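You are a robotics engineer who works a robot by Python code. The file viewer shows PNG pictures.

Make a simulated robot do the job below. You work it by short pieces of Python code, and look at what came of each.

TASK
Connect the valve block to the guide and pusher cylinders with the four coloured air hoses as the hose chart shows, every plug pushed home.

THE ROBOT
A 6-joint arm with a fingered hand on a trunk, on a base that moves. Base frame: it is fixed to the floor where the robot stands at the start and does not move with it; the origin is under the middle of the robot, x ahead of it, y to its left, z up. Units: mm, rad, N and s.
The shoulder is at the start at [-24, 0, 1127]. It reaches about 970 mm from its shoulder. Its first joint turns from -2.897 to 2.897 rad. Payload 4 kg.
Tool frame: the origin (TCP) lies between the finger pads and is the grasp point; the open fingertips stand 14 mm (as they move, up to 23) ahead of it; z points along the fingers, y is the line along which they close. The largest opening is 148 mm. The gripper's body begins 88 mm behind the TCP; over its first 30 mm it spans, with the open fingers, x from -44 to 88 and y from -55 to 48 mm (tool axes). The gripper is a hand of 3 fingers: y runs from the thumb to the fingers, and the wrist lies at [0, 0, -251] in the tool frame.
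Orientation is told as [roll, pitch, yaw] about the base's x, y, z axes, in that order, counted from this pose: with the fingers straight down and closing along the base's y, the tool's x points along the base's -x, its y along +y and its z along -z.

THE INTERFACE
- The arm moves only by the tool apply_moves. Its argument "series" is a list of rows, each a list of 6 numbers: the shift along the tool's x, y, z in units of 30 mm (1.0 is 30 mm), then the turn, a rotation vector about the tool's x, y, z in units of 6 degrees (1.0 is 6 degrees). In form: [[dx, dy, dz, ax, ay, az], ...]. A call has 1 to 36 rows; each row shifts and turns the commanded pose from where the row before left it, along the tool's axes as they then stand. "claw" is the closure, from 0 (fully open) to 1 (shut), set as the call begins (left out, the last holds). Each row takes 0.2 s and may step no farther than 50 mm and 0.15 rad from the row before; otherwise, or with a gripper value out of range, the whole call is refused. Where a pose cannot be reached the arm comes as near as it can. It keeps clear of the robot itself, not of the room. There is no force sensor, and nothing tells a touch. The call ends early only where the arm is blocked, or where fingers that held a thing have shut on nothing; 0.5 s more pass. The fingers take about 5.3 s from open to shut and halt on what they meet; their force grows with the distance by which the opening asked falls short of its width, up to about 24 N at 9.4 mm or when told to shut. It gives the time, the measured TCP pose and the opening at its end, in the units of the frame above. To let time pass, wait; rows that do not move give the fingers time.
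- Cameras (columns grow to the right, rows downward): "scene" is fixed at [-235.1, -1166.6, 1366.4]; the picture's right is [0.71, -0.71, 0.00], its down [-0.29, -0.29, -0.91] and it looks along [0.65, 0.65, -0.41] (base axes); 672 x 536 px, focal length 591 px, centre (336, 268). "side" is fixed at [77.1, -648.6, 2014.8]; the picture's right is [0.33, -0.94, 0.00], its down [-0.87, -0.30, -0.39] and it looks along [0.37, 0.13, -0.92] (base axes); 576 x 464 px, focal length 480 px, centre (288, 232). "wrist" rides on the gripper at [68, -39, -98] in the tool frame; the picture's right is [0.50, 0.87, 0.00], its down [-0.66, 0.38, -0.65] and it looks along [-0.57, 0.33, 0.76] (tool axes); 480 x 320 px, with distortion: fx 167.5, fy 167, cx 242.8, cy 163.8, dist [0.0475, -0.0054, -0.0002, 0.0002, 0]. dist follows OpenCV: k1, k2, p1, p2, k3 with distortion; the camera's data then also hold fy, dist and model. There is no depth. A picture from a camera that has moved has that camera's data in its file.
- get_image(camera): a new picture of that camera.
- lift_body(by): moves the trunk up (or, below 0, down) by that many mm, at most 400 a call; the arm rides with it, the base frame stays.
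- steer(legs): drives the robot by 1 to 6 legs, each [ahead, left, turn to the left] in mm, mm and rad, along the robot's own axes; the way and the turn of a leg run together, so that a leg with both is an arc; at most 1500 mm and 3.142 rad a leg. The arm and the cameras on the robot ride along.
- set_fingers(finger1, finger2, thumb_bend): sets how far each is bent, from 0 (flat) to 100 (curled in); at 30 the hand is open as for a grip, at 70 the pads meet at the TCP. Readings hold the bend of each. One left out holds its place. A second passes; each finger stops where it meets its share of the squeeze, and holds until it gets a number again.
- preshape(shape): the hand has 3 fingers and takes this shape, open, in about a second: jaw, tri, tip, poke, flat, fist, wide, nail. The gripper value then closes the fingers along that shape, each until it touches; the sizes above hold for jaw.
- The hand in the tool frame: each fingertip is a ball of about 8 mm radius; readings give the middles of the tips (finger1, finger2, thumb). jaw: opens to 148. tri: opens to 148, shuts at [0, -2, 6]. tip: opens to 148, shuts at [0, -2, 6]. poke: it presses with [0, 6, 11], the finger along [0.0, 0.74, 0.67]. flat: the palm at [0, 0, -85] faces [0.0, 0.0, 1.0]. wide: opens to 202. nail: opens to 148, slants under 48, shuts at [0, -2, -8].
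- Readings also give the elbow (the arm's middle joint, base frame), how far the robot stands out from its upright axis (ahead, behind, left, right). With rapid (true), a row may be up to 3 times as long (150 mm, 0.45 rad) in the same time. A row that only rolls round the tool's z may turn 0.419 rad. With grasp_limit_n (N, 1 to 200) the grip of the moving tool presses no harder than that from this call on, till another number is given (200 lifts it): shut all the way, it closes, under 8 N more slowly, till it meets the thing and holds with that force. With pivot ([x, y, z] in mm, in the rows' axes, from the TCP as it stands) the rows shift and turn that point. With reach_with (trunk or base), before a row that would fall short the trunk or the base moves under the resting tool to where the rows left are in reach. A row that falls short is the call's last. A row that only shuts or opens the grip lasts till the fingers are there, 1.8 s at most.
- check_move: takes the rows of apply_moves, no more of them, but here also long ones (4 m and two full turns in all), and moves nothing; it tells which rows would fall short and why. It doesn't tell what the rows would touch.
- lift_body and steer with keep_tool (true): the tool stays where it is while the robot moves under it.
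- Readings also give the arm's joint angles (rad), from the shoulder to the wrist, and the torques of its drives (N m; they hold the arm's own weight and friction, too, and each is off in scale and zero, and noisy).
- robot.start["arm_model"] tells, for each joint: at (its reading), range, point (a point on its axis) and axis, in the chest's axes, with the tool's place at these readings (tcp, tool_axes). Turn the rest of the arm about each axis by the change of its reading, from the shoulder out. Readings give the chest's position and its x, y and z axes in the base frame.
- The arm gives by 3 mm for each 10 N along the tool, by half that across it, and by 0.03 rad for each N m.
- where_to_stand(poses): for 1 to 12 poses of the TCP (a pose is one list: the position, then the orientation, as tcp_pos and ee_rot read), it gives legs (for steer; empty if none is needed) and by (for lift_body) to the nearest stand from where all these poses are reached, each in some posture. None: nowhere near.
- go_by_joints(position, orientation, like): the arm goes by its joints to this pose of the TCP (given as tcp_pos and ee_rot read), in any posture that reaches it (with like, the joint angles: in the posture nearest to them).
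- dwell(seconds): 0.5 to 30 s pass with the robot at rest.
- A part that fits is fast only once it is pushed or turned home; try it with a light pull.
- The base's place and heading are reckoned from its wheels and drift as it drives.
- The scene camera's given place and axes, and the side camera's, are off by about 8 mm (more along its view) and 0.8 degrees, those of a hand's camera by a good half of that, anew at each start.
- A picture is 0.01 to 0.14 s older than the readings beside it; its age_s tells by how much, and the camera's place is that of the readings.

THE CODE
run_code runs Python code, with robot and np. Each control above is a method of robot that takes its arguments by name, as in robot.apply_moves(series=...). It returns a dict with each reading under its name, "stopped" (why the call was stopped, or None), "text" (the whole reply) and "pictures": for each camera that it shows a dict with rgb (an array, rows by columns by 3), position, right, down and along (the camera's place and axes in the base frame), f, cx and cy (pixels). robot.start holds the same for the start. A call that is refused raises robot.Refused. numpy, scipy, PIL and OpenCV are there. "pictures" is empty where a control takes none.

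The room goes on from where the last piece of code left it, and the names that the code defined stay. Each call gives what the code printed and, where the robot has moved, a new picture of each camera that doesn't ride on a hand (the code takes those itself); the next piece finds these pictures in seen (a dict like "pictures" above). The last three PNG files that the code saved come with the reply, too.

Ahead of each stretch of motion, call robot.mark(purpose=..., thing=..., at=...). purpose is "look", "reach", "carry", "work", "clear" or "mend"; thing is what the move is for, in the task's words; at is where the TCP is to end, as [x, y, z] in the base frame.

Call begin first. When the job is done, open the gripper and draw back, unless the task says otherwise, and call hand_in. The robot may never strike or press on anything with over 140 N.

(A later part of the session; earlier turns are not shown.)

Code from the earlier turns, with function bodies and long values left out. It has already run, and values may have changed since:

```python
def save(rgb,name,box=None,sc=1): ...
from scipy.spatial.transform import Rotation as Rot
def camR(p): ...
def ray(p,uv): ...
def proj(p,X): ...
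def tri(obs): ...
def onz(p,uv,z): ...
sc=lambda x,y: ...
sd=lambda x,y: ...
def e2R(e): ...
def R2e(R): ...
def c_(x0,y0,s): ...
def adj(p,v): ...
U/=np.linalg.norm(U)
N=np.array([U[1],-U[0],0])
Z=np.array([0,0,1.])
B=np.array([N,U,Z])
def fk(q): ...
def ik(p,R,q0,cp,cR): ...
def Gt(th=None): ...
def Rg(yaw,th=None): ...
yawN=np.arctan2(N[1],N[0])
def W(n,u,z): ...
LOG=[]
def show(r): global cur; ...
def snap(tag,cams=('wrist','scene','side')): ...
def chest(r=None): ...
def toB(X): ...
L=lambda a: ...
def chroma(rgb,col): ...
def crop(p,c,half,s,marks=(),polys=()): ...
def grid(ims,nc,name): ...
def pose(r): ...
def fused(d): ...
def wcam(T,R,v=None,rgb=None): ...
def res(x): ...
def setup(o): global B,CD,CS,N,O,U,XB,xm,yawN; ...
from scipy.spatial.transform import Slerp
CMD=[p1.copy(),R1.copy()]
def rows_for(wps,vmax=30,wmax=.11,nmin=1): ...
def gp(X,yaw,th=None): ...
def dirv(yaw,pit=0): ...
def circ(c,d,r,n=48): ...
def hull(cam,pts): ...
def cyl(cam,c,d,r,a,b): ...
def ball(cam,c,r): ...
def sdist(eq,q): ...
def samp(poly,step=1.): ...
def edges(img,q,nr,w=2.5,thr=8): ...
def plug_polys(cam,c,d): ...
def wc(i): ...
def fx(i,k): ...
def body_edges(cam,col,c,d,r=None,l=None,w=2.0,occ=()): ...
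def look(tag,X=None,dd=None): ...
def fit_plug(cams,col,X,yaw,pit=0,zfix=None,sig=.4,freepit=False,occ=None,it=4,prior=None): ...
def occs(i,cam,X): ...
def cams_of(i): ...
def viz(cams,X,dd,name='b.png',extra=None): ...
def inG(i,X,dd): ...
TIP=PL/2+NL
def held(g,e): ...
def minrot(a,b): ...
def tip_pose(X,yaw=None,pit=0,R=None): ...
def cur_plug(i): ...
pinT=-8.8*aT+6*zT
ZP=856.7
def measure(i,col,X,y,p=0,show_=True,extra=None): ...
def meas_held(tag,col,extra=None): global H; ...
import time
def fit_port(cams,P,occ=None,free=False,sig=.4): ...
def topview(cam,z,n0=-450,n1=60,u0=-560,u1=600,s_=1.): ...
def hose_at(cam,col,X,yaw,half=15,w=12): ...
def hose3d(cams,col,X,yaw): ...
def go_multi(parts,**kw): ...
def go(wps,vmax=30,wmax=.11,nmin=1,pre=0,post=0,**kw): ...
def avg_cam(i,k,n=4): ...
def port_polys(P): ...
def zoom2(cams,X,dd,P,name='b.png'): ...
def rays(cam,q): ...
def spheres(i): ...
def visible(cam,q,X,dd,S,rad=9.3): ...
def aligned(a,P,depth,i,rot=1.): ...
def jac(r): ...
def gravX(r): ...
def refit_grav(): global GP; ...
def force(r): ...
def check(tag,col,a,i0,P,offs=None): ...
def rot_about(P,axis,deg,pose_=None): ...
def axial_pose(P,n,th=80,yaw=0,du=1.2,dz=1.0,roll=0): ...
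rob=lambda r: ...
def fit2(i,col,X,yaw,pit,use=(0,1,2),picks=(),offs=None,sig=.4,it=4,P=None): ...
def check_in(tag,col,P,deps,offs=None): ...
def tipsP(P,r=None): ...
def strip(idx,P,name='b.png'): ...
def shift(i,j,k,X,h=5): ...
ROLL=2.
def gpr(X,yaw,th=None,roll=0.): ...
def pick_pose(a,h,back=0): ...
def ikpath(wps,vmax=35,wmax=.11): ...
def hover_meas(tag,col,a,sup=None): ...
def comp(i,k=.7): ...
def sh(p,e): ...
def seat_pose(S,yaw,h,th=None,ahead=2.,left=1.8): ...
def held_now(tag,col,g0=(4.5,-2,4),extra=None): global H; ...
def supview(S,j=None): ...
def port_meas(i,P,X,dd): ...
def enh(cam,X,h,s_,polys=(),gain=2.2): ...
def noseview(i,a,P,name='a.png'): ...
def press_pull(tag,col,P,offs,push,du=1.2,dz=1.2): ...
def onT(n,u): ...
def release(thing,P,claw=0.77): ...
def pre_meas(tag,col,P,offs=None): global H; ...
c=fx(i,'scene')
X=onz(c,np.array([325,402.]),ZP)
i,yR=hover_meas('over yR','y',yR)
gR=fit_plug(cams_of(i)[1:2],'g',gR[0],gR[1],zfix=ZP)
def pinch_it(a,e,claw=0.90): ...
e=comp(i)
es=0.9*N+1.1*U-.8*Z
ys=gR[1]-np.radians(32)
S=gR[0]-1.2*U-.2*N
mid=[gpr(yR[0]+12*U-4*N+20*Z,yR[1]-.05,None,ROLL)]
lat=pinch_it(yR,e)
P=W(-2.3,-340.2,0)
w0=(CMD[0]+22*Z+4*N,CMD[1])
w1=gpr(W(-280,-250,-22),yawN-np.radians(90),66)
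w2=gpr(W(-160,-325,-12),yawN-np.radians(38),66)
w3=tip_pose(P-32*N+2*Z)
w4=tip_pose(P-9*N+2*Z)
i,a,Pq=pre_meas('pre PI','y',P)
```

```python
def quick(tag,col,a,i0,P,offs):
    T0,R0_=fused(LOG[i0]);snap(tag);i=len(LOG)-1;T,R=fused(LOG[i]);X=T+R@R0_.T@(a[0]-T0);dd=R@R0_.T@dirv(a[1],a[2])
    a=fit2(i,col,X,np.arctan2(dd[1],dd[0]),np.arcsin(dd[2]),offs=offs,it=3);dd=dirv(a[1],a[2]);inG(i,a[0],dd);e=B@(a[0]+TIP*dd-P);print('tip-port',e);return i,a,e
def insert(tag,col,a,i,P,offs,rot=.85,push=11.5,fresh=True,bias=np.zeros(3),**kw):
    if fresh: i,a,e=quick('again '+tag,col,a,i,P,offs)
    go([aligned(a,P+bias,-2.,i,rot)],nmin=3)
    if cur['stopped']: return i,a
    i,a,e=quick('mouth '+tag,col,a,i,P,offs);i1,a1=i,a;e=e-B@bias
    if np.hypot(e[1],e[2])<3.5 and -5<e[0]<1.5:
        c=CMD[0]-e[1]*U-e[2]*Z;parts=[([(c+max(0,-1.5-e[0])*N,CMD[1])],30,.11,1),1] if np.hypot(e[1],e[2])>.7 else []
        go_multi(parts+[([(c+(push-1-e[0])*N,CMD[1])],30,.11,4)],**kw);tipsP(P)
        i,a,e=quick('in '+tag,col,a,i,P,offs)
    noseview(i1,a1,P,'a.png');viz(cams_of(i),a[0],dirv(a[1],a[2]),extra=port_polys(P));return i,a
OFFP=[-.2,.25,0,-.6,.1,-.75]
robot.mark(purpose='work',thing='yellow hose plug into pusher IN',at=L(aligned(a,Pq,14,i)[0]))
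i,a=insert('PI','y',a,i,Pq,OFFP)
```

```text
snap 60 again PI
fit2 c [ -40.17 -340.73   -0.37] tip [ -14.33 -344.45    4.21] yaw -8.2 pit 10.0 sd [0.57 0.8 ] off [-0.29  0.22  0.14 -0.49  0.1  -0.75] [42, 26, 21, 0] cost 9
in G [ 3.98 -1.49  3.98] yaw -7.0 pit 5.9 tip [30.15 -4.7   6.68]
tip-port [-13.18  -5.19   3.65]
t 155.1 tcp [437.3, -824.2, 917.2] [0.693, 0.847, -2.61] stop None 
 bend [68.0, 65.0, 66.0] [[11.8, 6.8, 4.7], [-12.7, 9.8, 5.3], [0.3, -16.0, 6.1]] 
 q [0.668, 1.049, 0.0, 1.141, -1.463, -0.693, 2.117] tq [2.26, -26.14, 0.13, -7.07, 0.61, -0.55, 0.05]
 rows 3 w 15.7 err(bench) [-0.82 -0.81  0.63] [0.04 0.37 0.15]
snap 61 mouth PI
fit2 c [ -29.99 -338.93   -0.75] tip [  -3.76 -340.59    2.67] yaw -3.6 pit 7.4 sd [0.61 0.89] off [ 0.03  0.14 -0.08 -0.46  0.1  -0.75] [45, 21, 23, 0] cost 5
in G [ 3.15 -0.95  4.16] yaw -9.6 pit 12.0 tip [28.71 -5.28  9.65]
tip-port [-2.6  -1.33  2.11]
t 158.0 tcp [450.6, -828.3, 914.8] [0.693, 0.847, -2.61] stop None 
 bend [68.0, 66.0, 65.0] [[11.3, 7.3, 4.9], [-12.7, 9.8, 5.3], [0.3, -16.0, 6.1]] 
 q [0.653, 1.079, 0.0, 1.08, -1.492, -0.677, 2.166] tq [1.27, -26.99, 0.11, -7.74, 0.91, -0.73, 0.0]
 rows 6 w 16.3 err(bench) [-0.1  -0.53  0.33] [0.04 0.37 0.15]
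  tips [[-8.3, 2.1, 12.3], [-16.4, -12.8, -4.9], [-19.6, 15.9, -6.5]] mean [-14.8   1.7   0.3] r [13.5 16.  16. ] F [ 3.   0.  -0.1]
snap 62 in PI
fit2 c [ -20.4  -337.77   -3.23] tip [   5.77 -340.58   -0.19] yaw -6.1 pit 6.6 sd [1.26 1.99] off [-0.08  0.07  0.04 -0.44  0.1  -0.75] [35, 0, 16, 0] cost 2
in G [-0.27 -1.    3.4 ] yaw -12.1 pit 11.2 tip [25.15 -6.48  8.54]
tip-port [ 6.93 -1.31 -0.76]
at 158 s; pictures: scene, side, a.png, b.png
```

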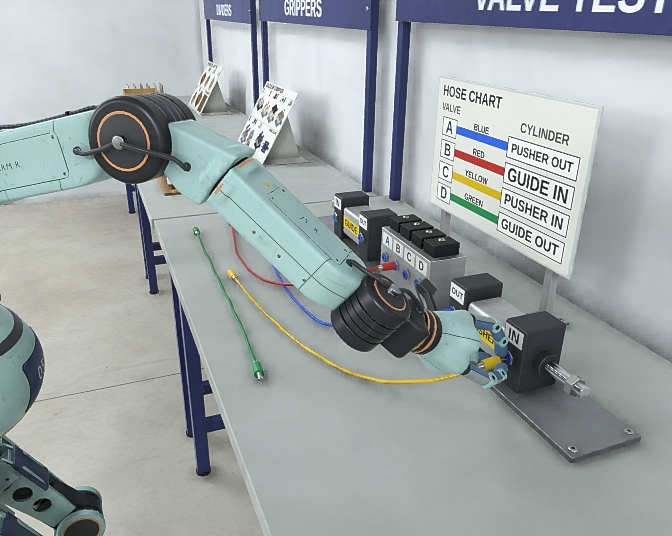

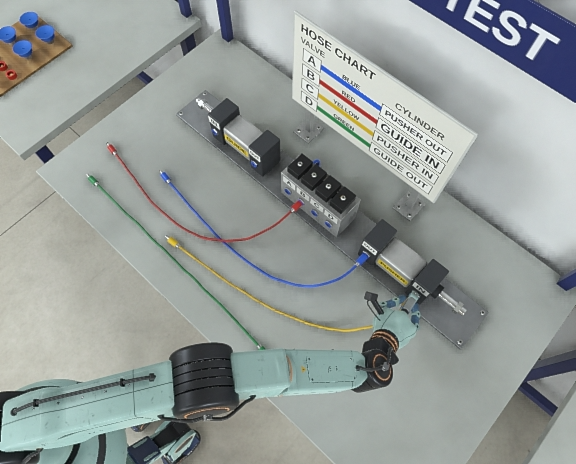

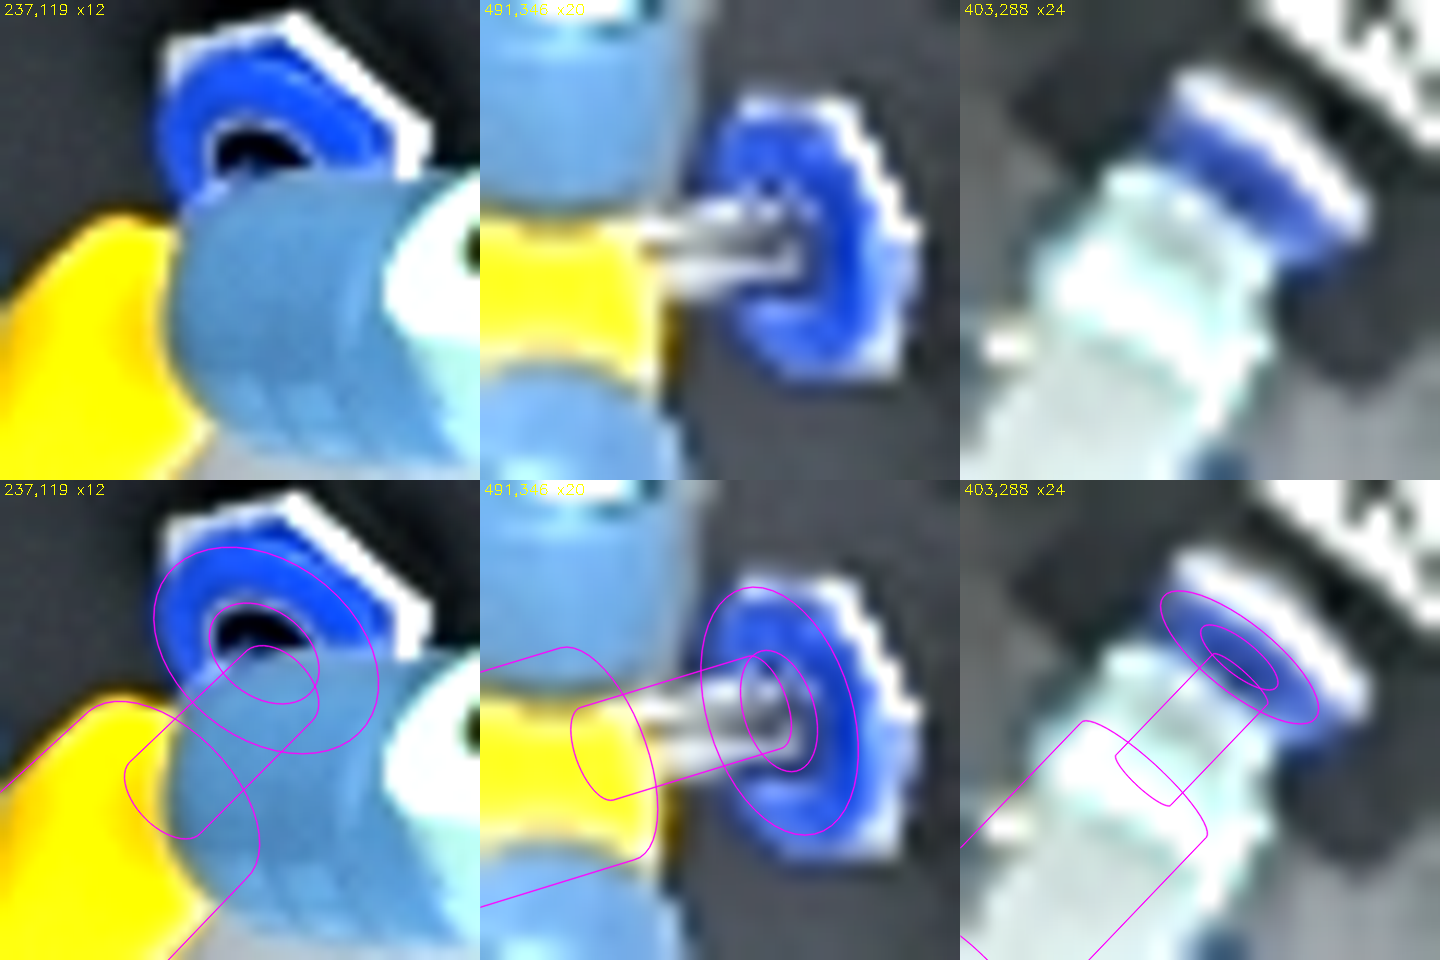

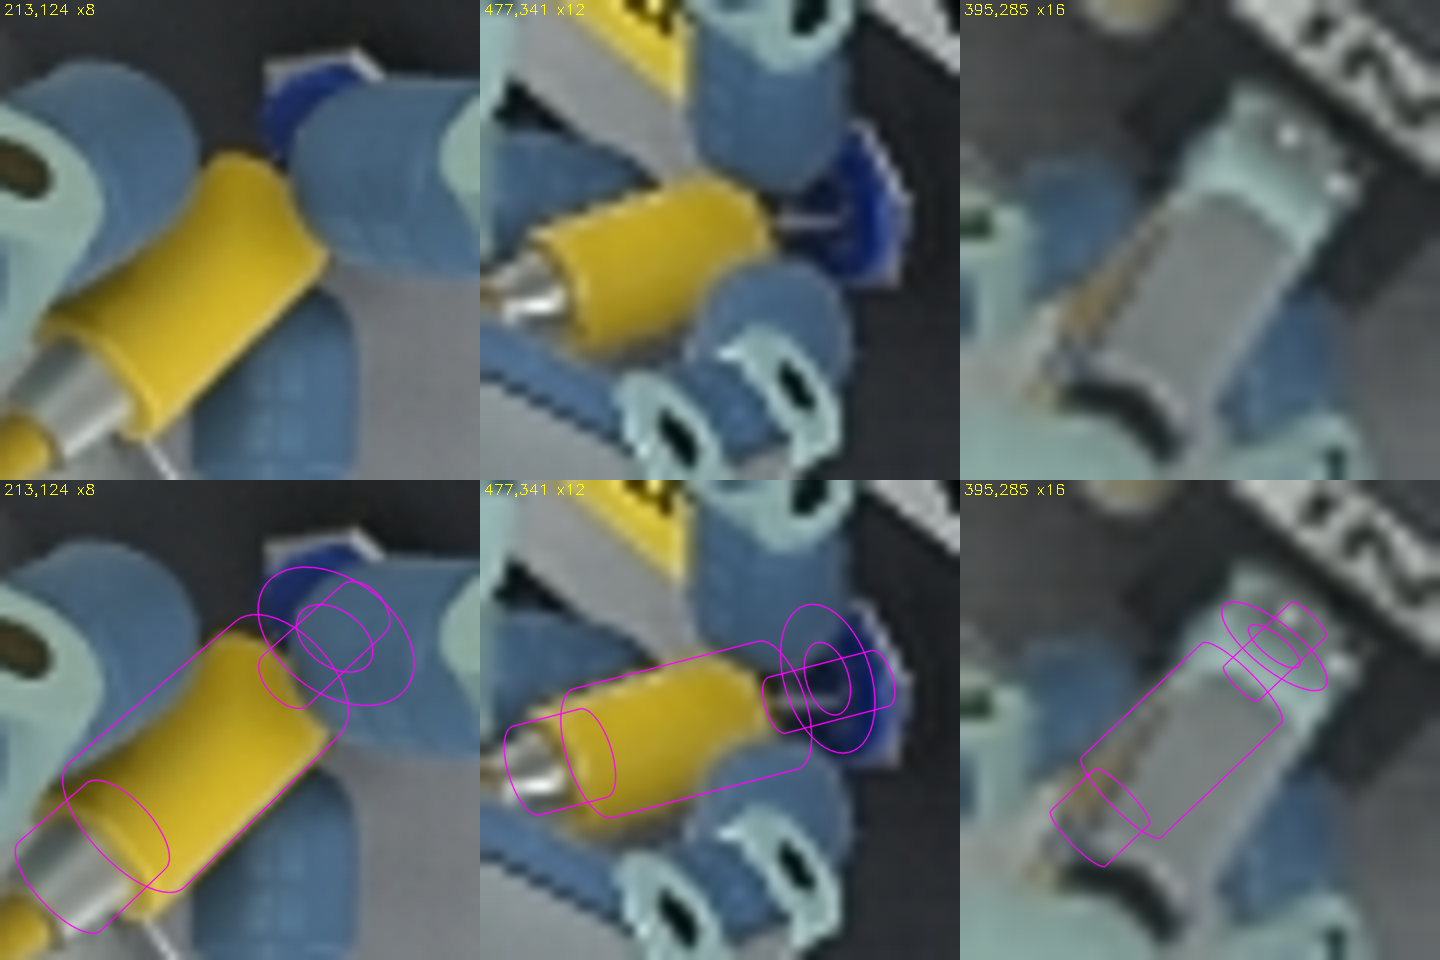

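```python
i=look('stuck PI');cams=cams_of(i)
for dep in (0,3):
    a=fit2(i,'y',Pq+dep*N-TIP*dirv(yawN-.1,.17),yawN-.1,.17,offs=OFFP,it=6);dd=dirv(a[1],a[2]);inG(i,a[0],dd);print('tip-port',B@(a[0]+TIP*dd-Pq))
T,R=fused(LOG[i]);v=T+np.array(cur['fingertips'])@R.T-a[0];print('along',v@dd,'perp',(v-np.outer(v@dd,dd))@B.T)
viz(cams,a[0],dd,extra=port_polys(Pq));noseview(i,a,Pq,'c.png')
```

```text
snap 63 stuck PI
fused-cmd [-0.74  0.09  0.57] tips G [[8.8, -0.7, 20.5], [0.6, -14.8, 2.7], [0.6, 14.0, 0.9]]
fit2 c [ -25.33 -337.08   -3.41] tip [   0.72 -338.69    1.2 ] yaw -3.5 pit 10.0 sd [0.56 0.76] off [-0.34  0.45 -0.06 -0.68  0.1  -0.75] [53, 24, 30, 0] cost 10
in G [-5.06  0.19  2.83] yaw -9.6 pit 14.6 tip [20.22 -4.07  9.52]
tip-port [1.88 0.57 0.63]
fit2 c [ -25.4  -337.04   -3.34] tip [   0.66 -338.69    1.17] yaw -3.6 pit 9.8 sd [0.57 0.77] off [-0.31  0.45 -0.1  -0.72  0.1  -0.75] [52, 24, 30, 0] cost 10
in G [-5.13  0.24  2.89] yaw -9.7 pit 14.4 tip [20.17 -4.06  9.49]
tip-port [1.82 0.57 0.6 ]
along [17.79  7.84  2.7 ] perp [[ -2.21   1.64  13.37]
 [ -0.53 -13.92  -2.07]
 [  1.4   14.45  -2.77]]
at 158 s; pictures: a.png, b.png, c.png
```

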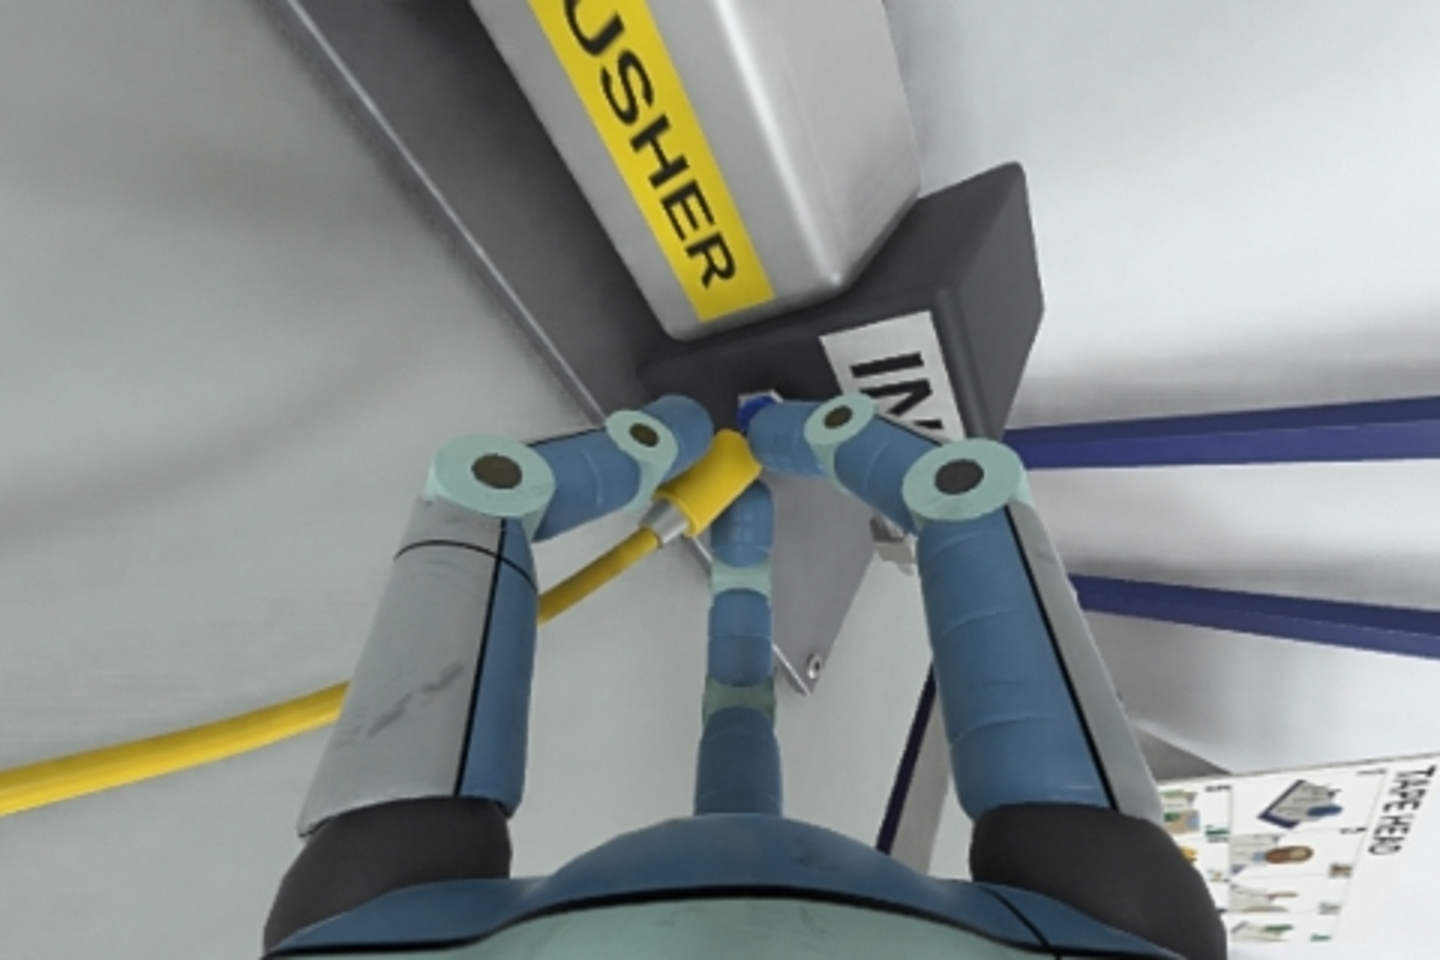

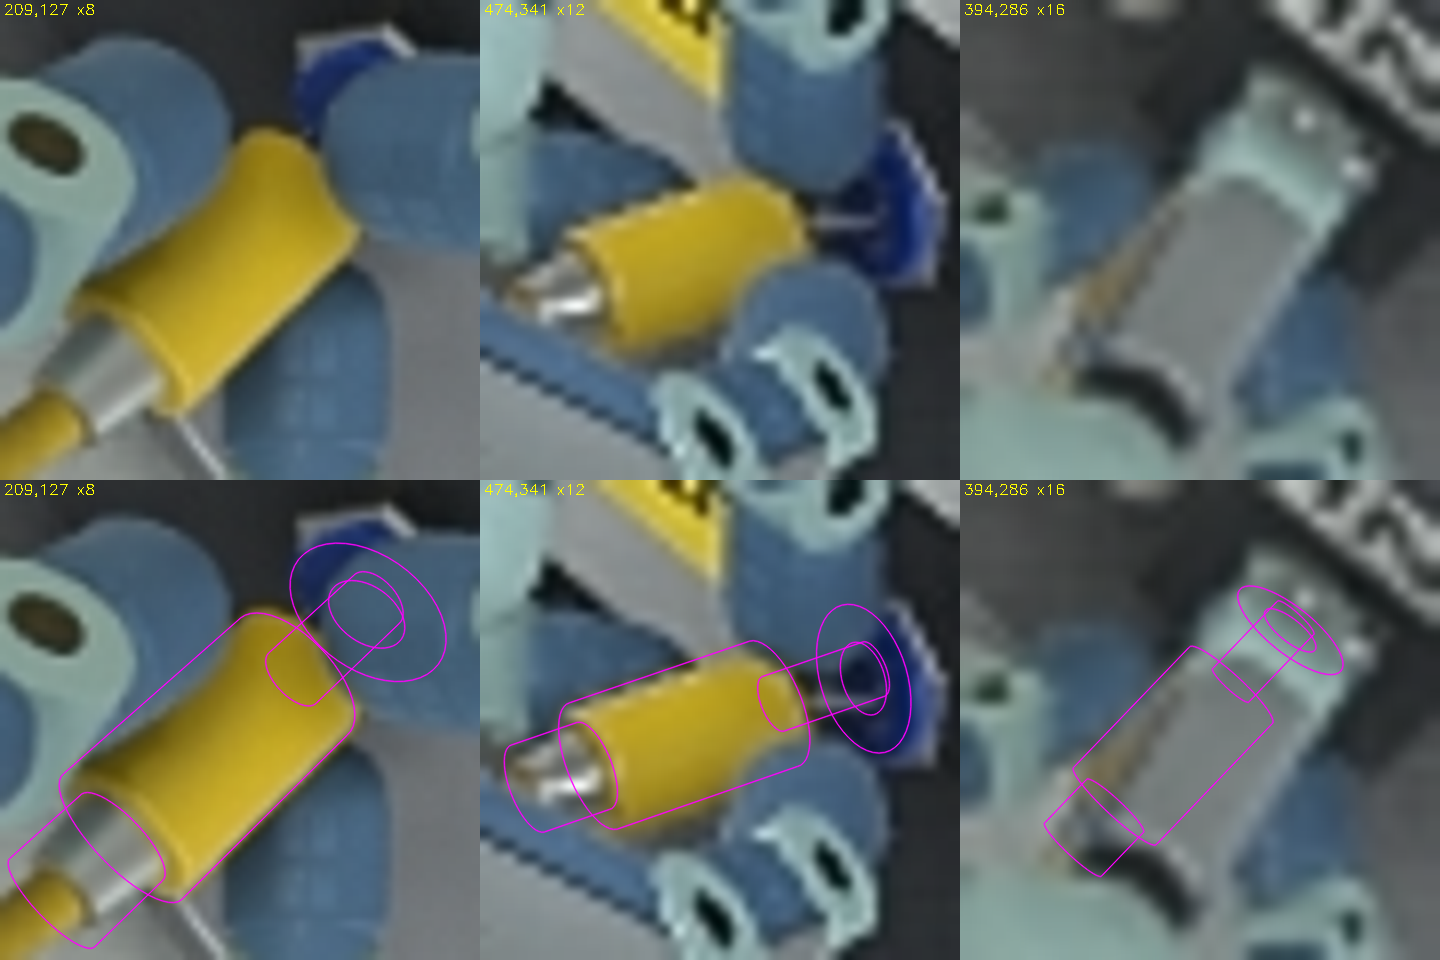

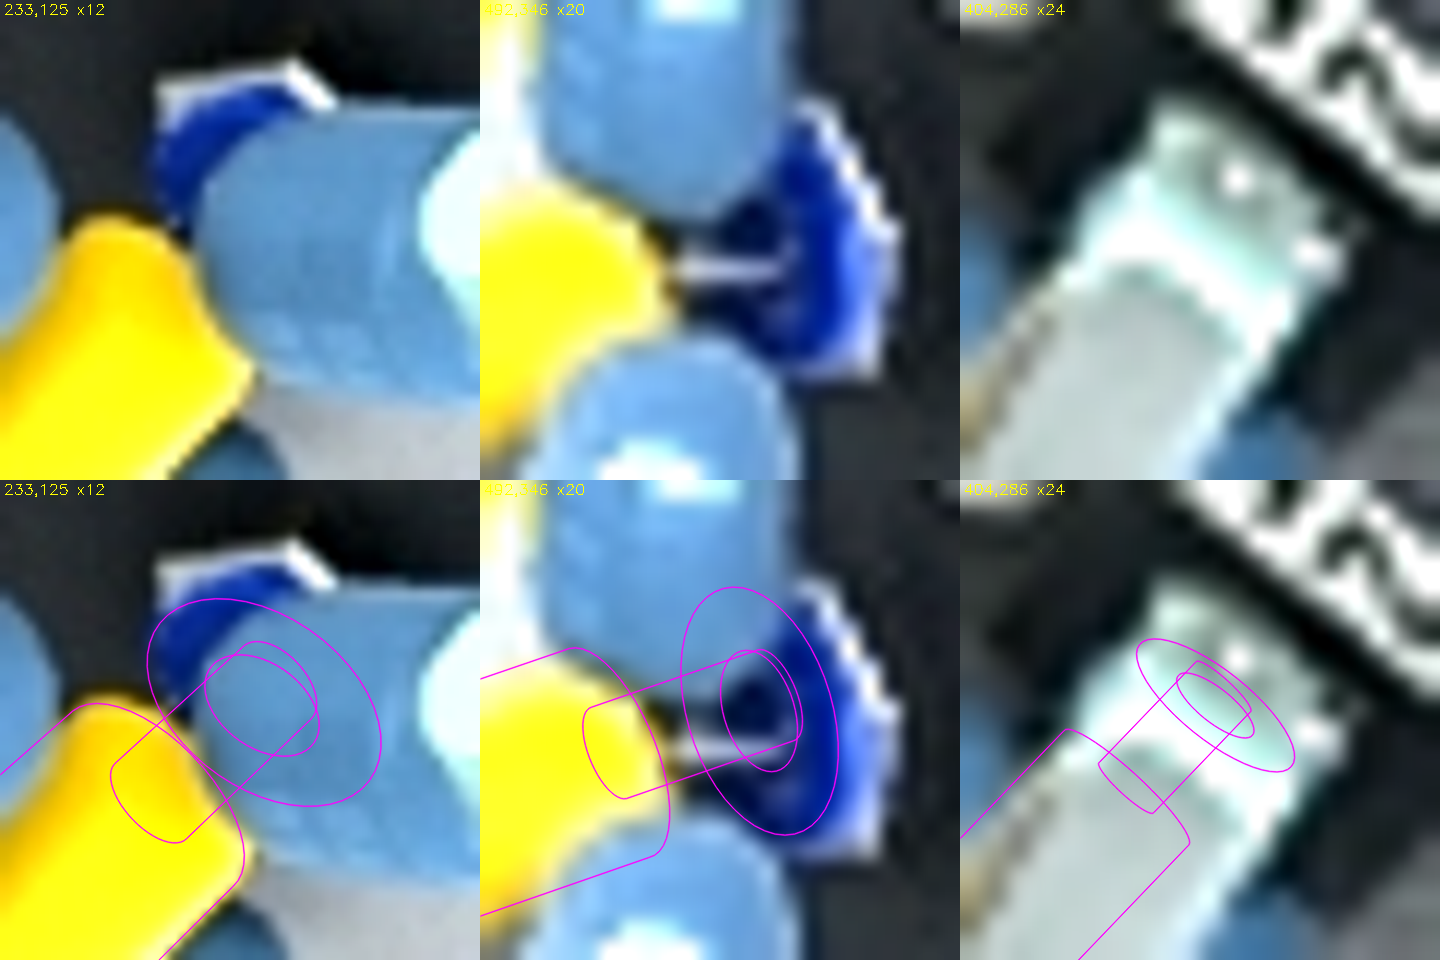

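```python
def pivot_to(th,yaw,dX,n=5):
    tp=np.array(cur['fingertips']);m_=(tp[1]+tp[2])/2;X0=CMD[0]+CMD[1]@m_;R1=Rg(yawN+np.radians(yaw),np.radians(th));sl=Slerp([0,1],Rot.from_matrix([CMD[1],R1]))
    return [(X0+f*dX-sl(f).as_matrix()@m_,sl(f).as_matrix()) for f in np.arange(1,n+1)/n]
wps=pivot_to(84,5,.8*N-1*U+1.6*Z)
ikpath(wps,30,.08)
robot.mark(purpose='mend',thing='yellow hose plug into pusher IN',at=L(wps[-1][0]+12*N))
go(wps,wmax=.085);tipsP(Pq)
def plugstate(tag,col,P,offs,deps,pit=.1,yaw=0):
    i=look(tag);cams=cams_of(i)
    for dep in deps:
        a=fit2(i,col,P+dep*N-TIP*dirv(yawN+yaw,pit),yawN+yaw,pit,offs=offs,it=6);dd=dirv(a[1],a[2]);inG(i,a[0],dd);print('tip-port',B@(a[0]+TIP*dd-P))
    T,R=fused(LOG[i]);v=T+np.array(cur['fingertips'])@R.T-a[0];print('along',v@dd,'perp',((v-np.outer(v@dd,dd))@B.T).round(1).tolist())
    viz(cams,a[0],dd,extra=port_polys(P));return i,a
i,a=plugstate('pivot PI','y',Pq,OFFP,(2,))
```

```text
rows 7 err 0.0 min [ 0.66  1.09  0.    1.09 -1.42 -1.04  1.64] max [ 0.67  1.23  0.    1.13 -0.91 -0.7   2.09] step [0.01 0.03 0.   0.02 0.13 0.08 0.12]
t 159.8 tcp [446.1, -828.2, 915.3] [1.36, 1.036, -2.081] stop None 
 bend [69.0, 66.0, 65.0] [[11.1, 5.8, 4.3], [-11.8, 9.5, 4.5], [0.3, -16.0, 6.1]] 
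 q [0.675, 1.218, 0.0, 1.129, -0.913, -1.042, 1.634] tq [2.61, -26.51, 0.28, -7.13, 0.79, -1.24, 0.05]
 rows 7 w 16.9 err(bench) [-1.56 -1.03  0.61] [-0.09  0.11 -0.04]
  tips [[-18.0, 1.0, 15.7], [-18.4, -13.7, -2.2], [-19.5, 14.4, -4.7]] mean [-18.7   0.6   2.9] r [12.5 15.1 16. ] F [ 0.4 -0.6  0.3]
snap 64 pivot PI
fused-cmd [-1.72 -0.11  0.38] tips G [[7.8, 0.5, 19.9], [0.1, -14.1, 3.7], [0.6, 14.0, 0.9]]
fit2 c [ -25.39 -338.59   -2.27] tip [   0.85 -338.95    1.38] yaw -0.8 pit 7.9 sd [0.52 0.57] off [-0.7   0.11  0.69 -0.36  0.1  -0.75] [57, 32, 25, 0] cost 16
in G [-4.19 -0.2   4.8 ] yaw -5.8 pit -11.8 tip [21.61 -2.83 -0.64]
tip-port [2.01 0.32 0.81]
along [8.52 5.81 4.01] perp [[-2.4, 1.4, 17.1], [-0.1, -13.4, -0.4], [0.6, 14.7, -2.6]]
at 161 s; pictures: scene, side, a.png, b.png
```

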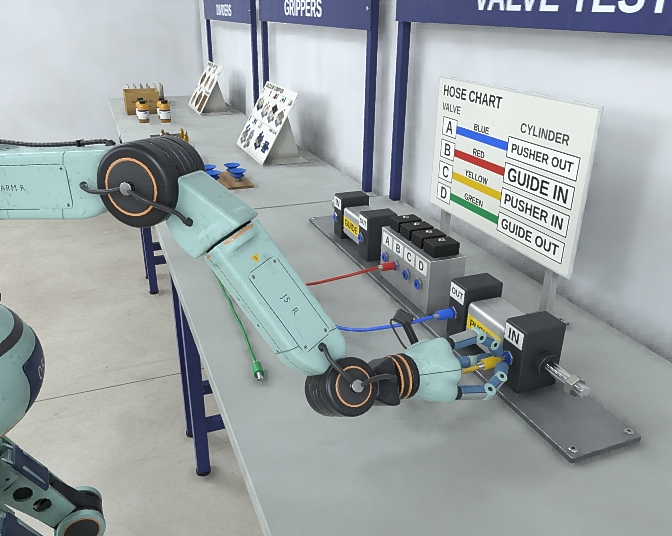

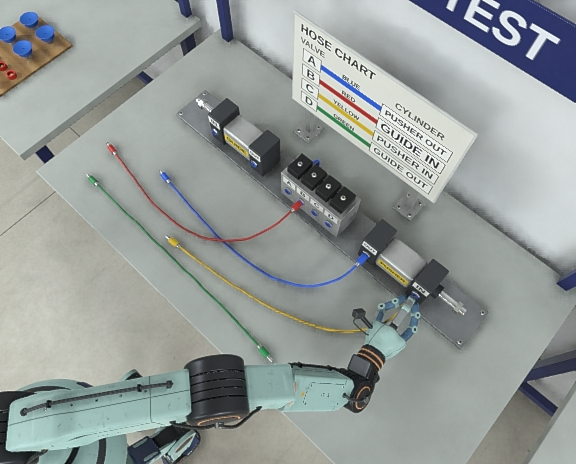

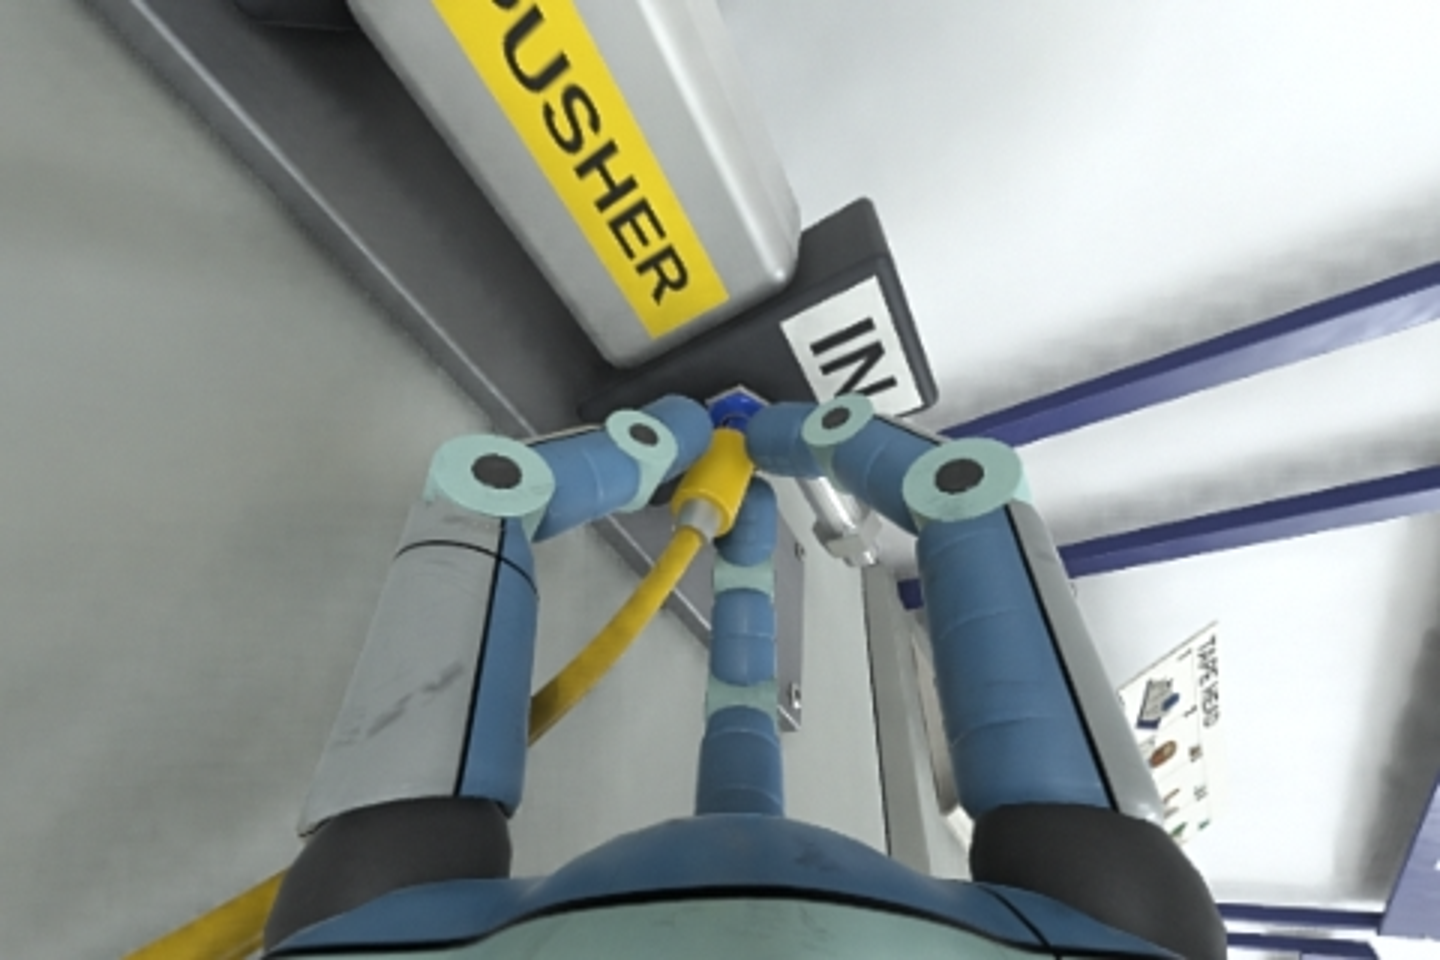

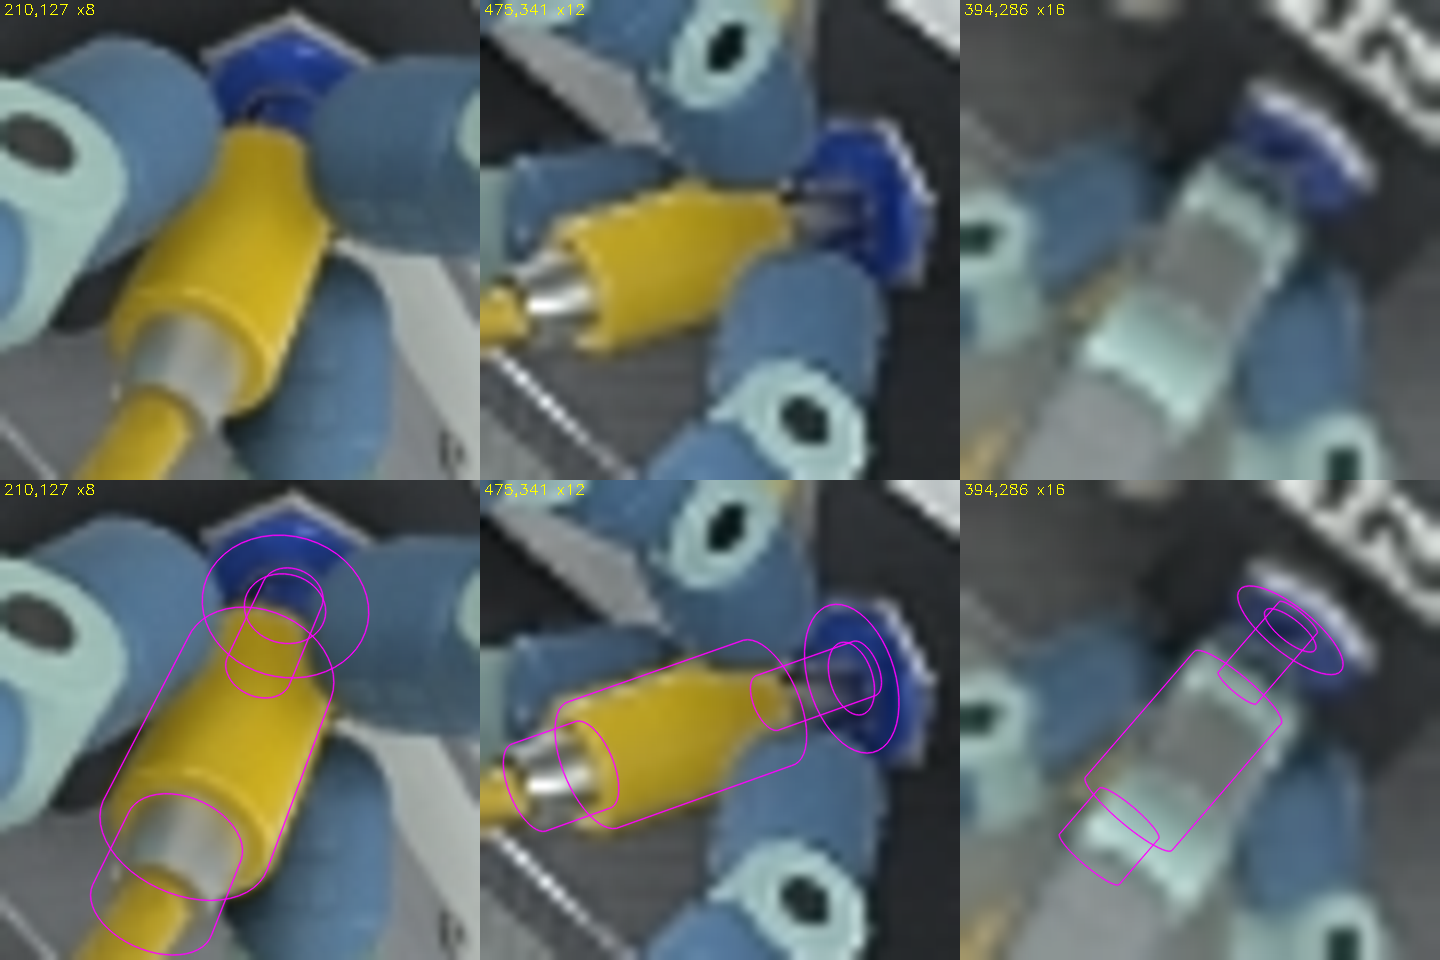

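```python
robot.mark(purpose='work',thing='yellow hose plug into pusher IN',at=L(CMD[0]+12*N))
go([(CMD[0]+9.5*N+1.2*Z,CMD[1])],nmin=3,pre=1,claw=1,grasp_limit_n=10);tipsP(Pq)
i,a=plugstate('push PI','y',Pq,OFFP,(4,8),pit=.08)
```

```text
t 163.1 tcp [453.6, -831.2, 916.4] [1.357, 1.034, -2.087] stop None 
 bend [71.0, 68.0, 66.0] [[8.2, 3.9, 2.9], [-10.7, 10.0, 3.7], [-0.4, -14.6, 6.1]] 
 q [0.667, 1.23, 0.0, 1.089, -0.916, -1.019, 1.655] tq [0.18, -28.26, 0.33, -8.03, 0.88, -1.41, 0.01]
 rows 4 w 15.4 err(bench) [-2.99 -0.76  0.51] [-0.2   0.21 -0.24]
  tips [[-11.7, 1.4, 13.5], [-11.1, -13.4, 0.2], [-11.3, 13.1, -3.5]] mean [-11.4   0.3   3.4] r [ 9.1 14.6 14.6] F [5.1 0.  0.6]
snap 65 push PI
fused-cmd [-2.28 -0.1   0.38] tips G [[5.0, 0.7, 17.4], [-0.1, -14.0, 5.1], [0.6, 12.4, 1.0]]
fit2 c [ -18.65 -338.11   -1.18] tip [   7.7  -338.3     1.65] yaw -0.4 pit 6.1 sd [0.68 0.76] off [-0.25 -0.1   0.06 -0.42  0.27 -0.6 ] [43, 34, 21, 1] cost 12
in G [-6.25  0.46  5.42] yaw -5.4 pit -13.6 tip [19.4  -1.95 -0.81]
tip-port [8.86 0.96 1.09]
fit2 c [ -18.55 -338.33   -1.13] tip [   7.79 -338.56    1.76] yaw -0.5 pit 6.3 sd [0.68 0.75] off [-0.06 -0.01  0.08 -0.36  0.1  -0.75] [44, 34, 21, 0] cost 10
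in G [-6.15  0.23  5.44] yaw -5.4 pit -13.5 tip [19.5  -2.22 -0.73]
tip-port [8.95 0.7  1.2 ]
along [8.01 7.28 6.44] perp [[-1.5, 1.1, 14.2], [-0.2, -13.6, 1.0], [0.4, 12.9, -2.6]]
at 163 s; pictures: scene, side, a.png, b.png
```

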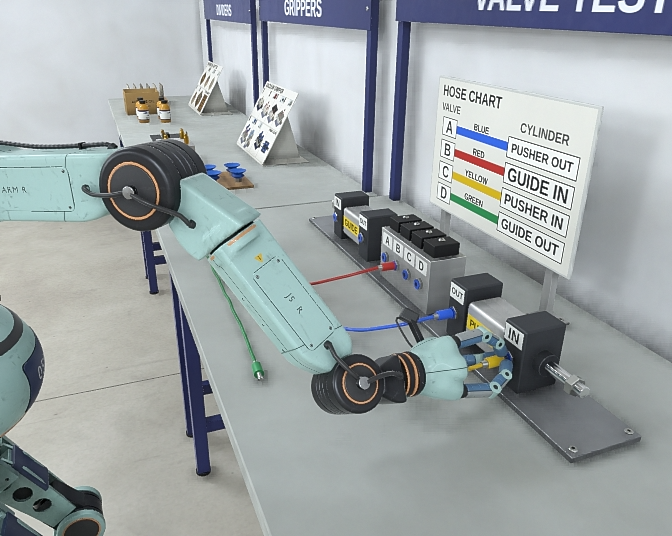

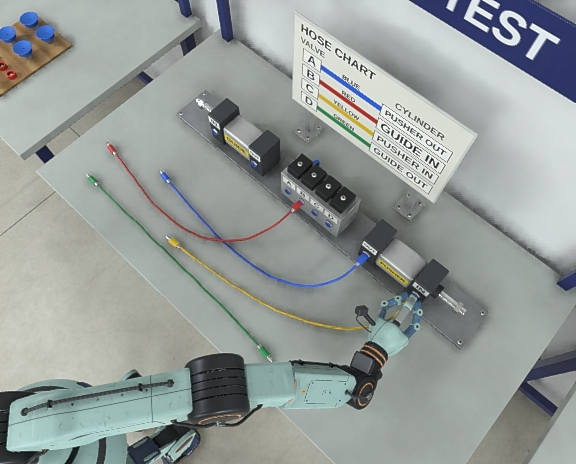

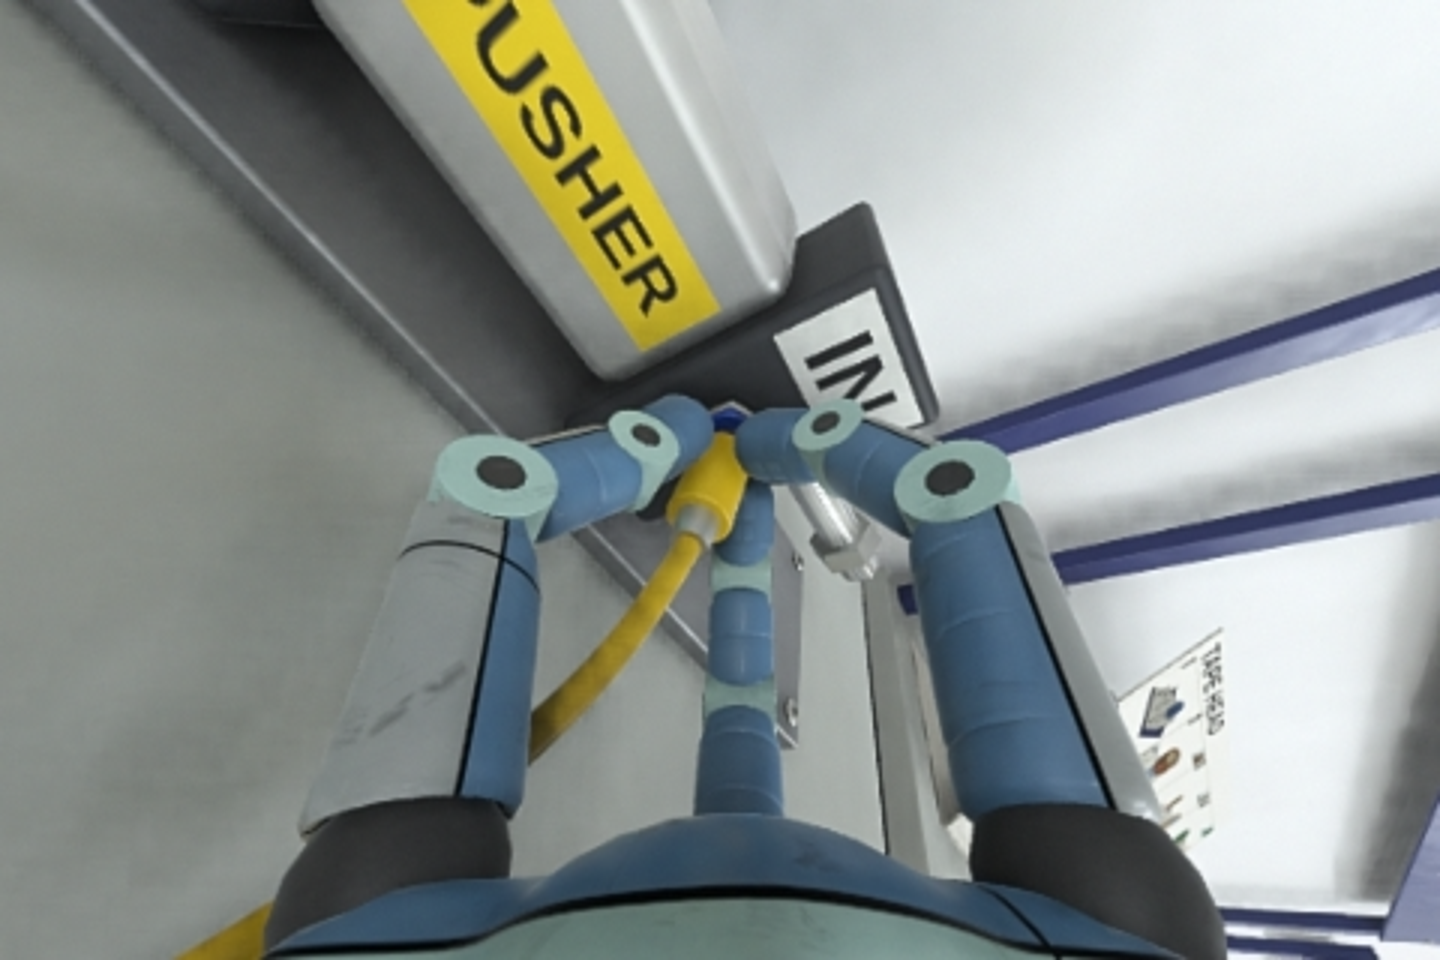

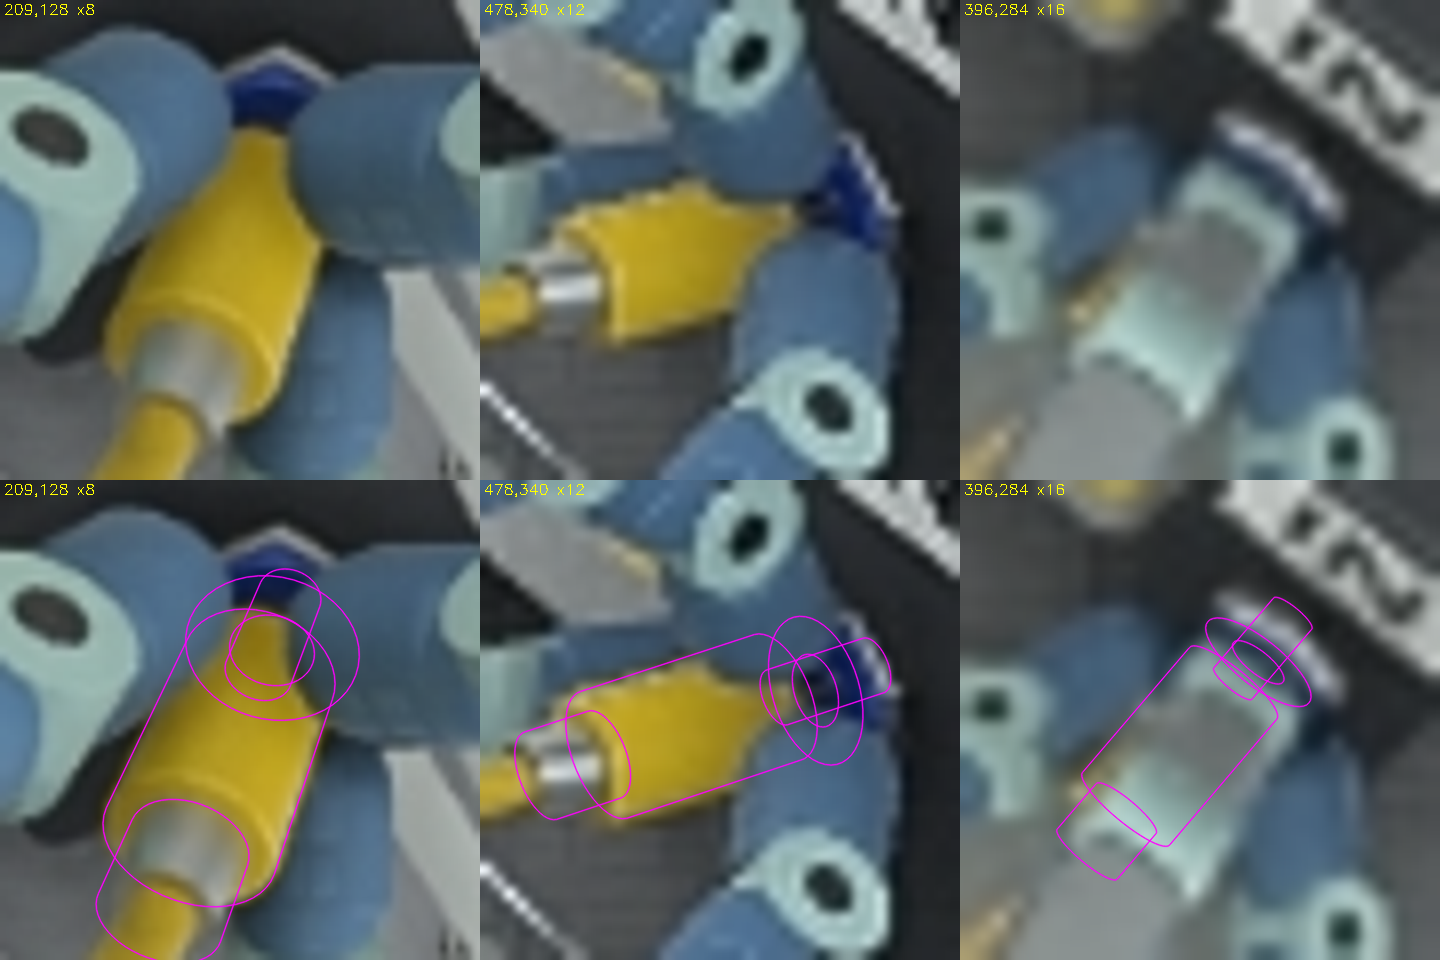

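```python
def rechuck(tag,col,P,offs,a,err,claw=0.79,yaw=0,th=85,roll=0):
    dd=dirv(a[1],a[2]);g=B@(a[0]-4.5*dd-P);t=axial_pose(P,g[0]-1.2-err[0],th,yaw,du=.6*g[1]-err[1],dz=.6*g[2]-err[2],roll=roll)
    go_multi([([(CMD[0]-2*N,CMD[1])],30,.11,2),1,([t],30,.11,3)],claw=claw);tipsP(P)
    i,a=plugstate('open '+tag,col,P,offs,((a[0]+TIP*dd-P)@N,),pit=.05)
    if (a[0]+TIP*dirv(a[1],a[2])-P)@N<5 or abs(a[2])>.2: print('CHECK');return None
    go_multi([3],claw=1,grasp_limit_n=14);tipsP(P)
    i,a=plugstate('chuck '+tag,col,P,offs,((a[0]+TIP*dd-P)@N,),pit=.05);return a
a=rechuck('PI','y',Pq,OFFP,a,(-1.3,0,.6),yaw=2)
```

```text
t 164.7 tcp [443.7, -826.1, 912.2] [1.395, 1.038, -2.104] stop None 
 bend [62.0, 62.0, 62.0] [[19.5, 11.2, 6.3], [-20.3, 12.4, 6.4], [0.7, -23.4, 5.9]] 
 q [0.663, 1.21, 0.0, 1.185, -0.815, -1.052, 1.559] tq [2.26, -25.13, 0.3, -6.54, 0.46, -1.06, 0.08]
 rows 6 w 31.1 err(bench) [0.15 0.56 2.07] [-0.14  0.09 -0.09]
  tips [[-18.3, 1.3, 22.4], [-20.5, -19.8, -11.3], [-22.4, 21.7, -11.0]] mean [-20.4   1.1   0. ] r [22.5 23.8 23.4] F [ 0.8 -0.1 -1.1]
snap 66 open PI
fused-cmd [-0.37  0.64  0.98] tips G [[14.0, 0.1, 28.0], [-0.8, -20.9, -2.5], [-1.1, 20.6, -2.0]]
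fit2 c [ -19.1  -337.76   -2.29] tip [   7.23 -338.9     0.44] yaw -2.5 pit 5.9 sd [0.41 0.38] off [-0.54  0.31  0.47 -0.37  0.1  -0.75] [95, 33, 51, 0] cost 19
in G [6.2  0.17 5.07] yaw -4.5 pit -14.9 tip [31.72 -1.84 -1.75]
tip-port [ 8.39  0.36 -0.12]
along [ 1.61 -3.18 -6.75] perp [[-2.5, 0.0, 24.0], [0.0, -21.3, -9.1], [1.8, 20.0, -8.6]]
t 169.3 tcp [444.4, -826.6, 910.9] [1.395, 1.038, -2.103] stop None 
 bend [68.0, 68.0, 67.0] [[10.9, 6.9, 4.4], [-11.0, 7.3, 5.3], [0.0, -12.3, 5.8]] 
 q [0.661, 1.21, 0.0, 1.182, -0.817, -1.052, 1.56] tq [3.4, -26.05, 0.14, -6.58, 0.84, -1.08, 0.04]
 rows 3 w 11.4 err(bench) [0.99 0.38 0.77] [-0.14  0.09 -0.03]
  tips [[-20.2, 0.5, 11.7], [-20.6, -10.9, -7.0], [-20.9, 11.6, -7.4]] mean [-20.6   0.4  -0.9] r [12.9 13.2 12.3] F [-0.4 -1.5 -0.1]
snap 67 chuck PI
fused-cmd [0.41 1.   0.84] tips G [[8.1, -0.5, 20.2], [0.7, -11.8, 2.9], [1.0, 10.7, 2.5]]
fit2 c [ -19.09 -338.12   -0.97] tip [   7.21 -338.42    2.2 ] yaw -0.7 pit 6.9 sd [0.55 0.63] off [-0.44 -0.1   0.5  -0.69 -0.41 -0.17] [34, 27, 17, 6] cost 12
in G [ 5.98 -0.54  6.71] yaw -2.7 pit -14.0 tip [31.66 -1.75  0.3 ]
tip-port [8.37 0.84 1.64]
along [-1.23 -3.73 -4.32] perp [[-1.6, -0.0, 13.5], [0.5, -11.5, -4.9], [0.8, 11.0, -5.3]]
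at 169 s; pictures: scene, side, a.png, b.png
```

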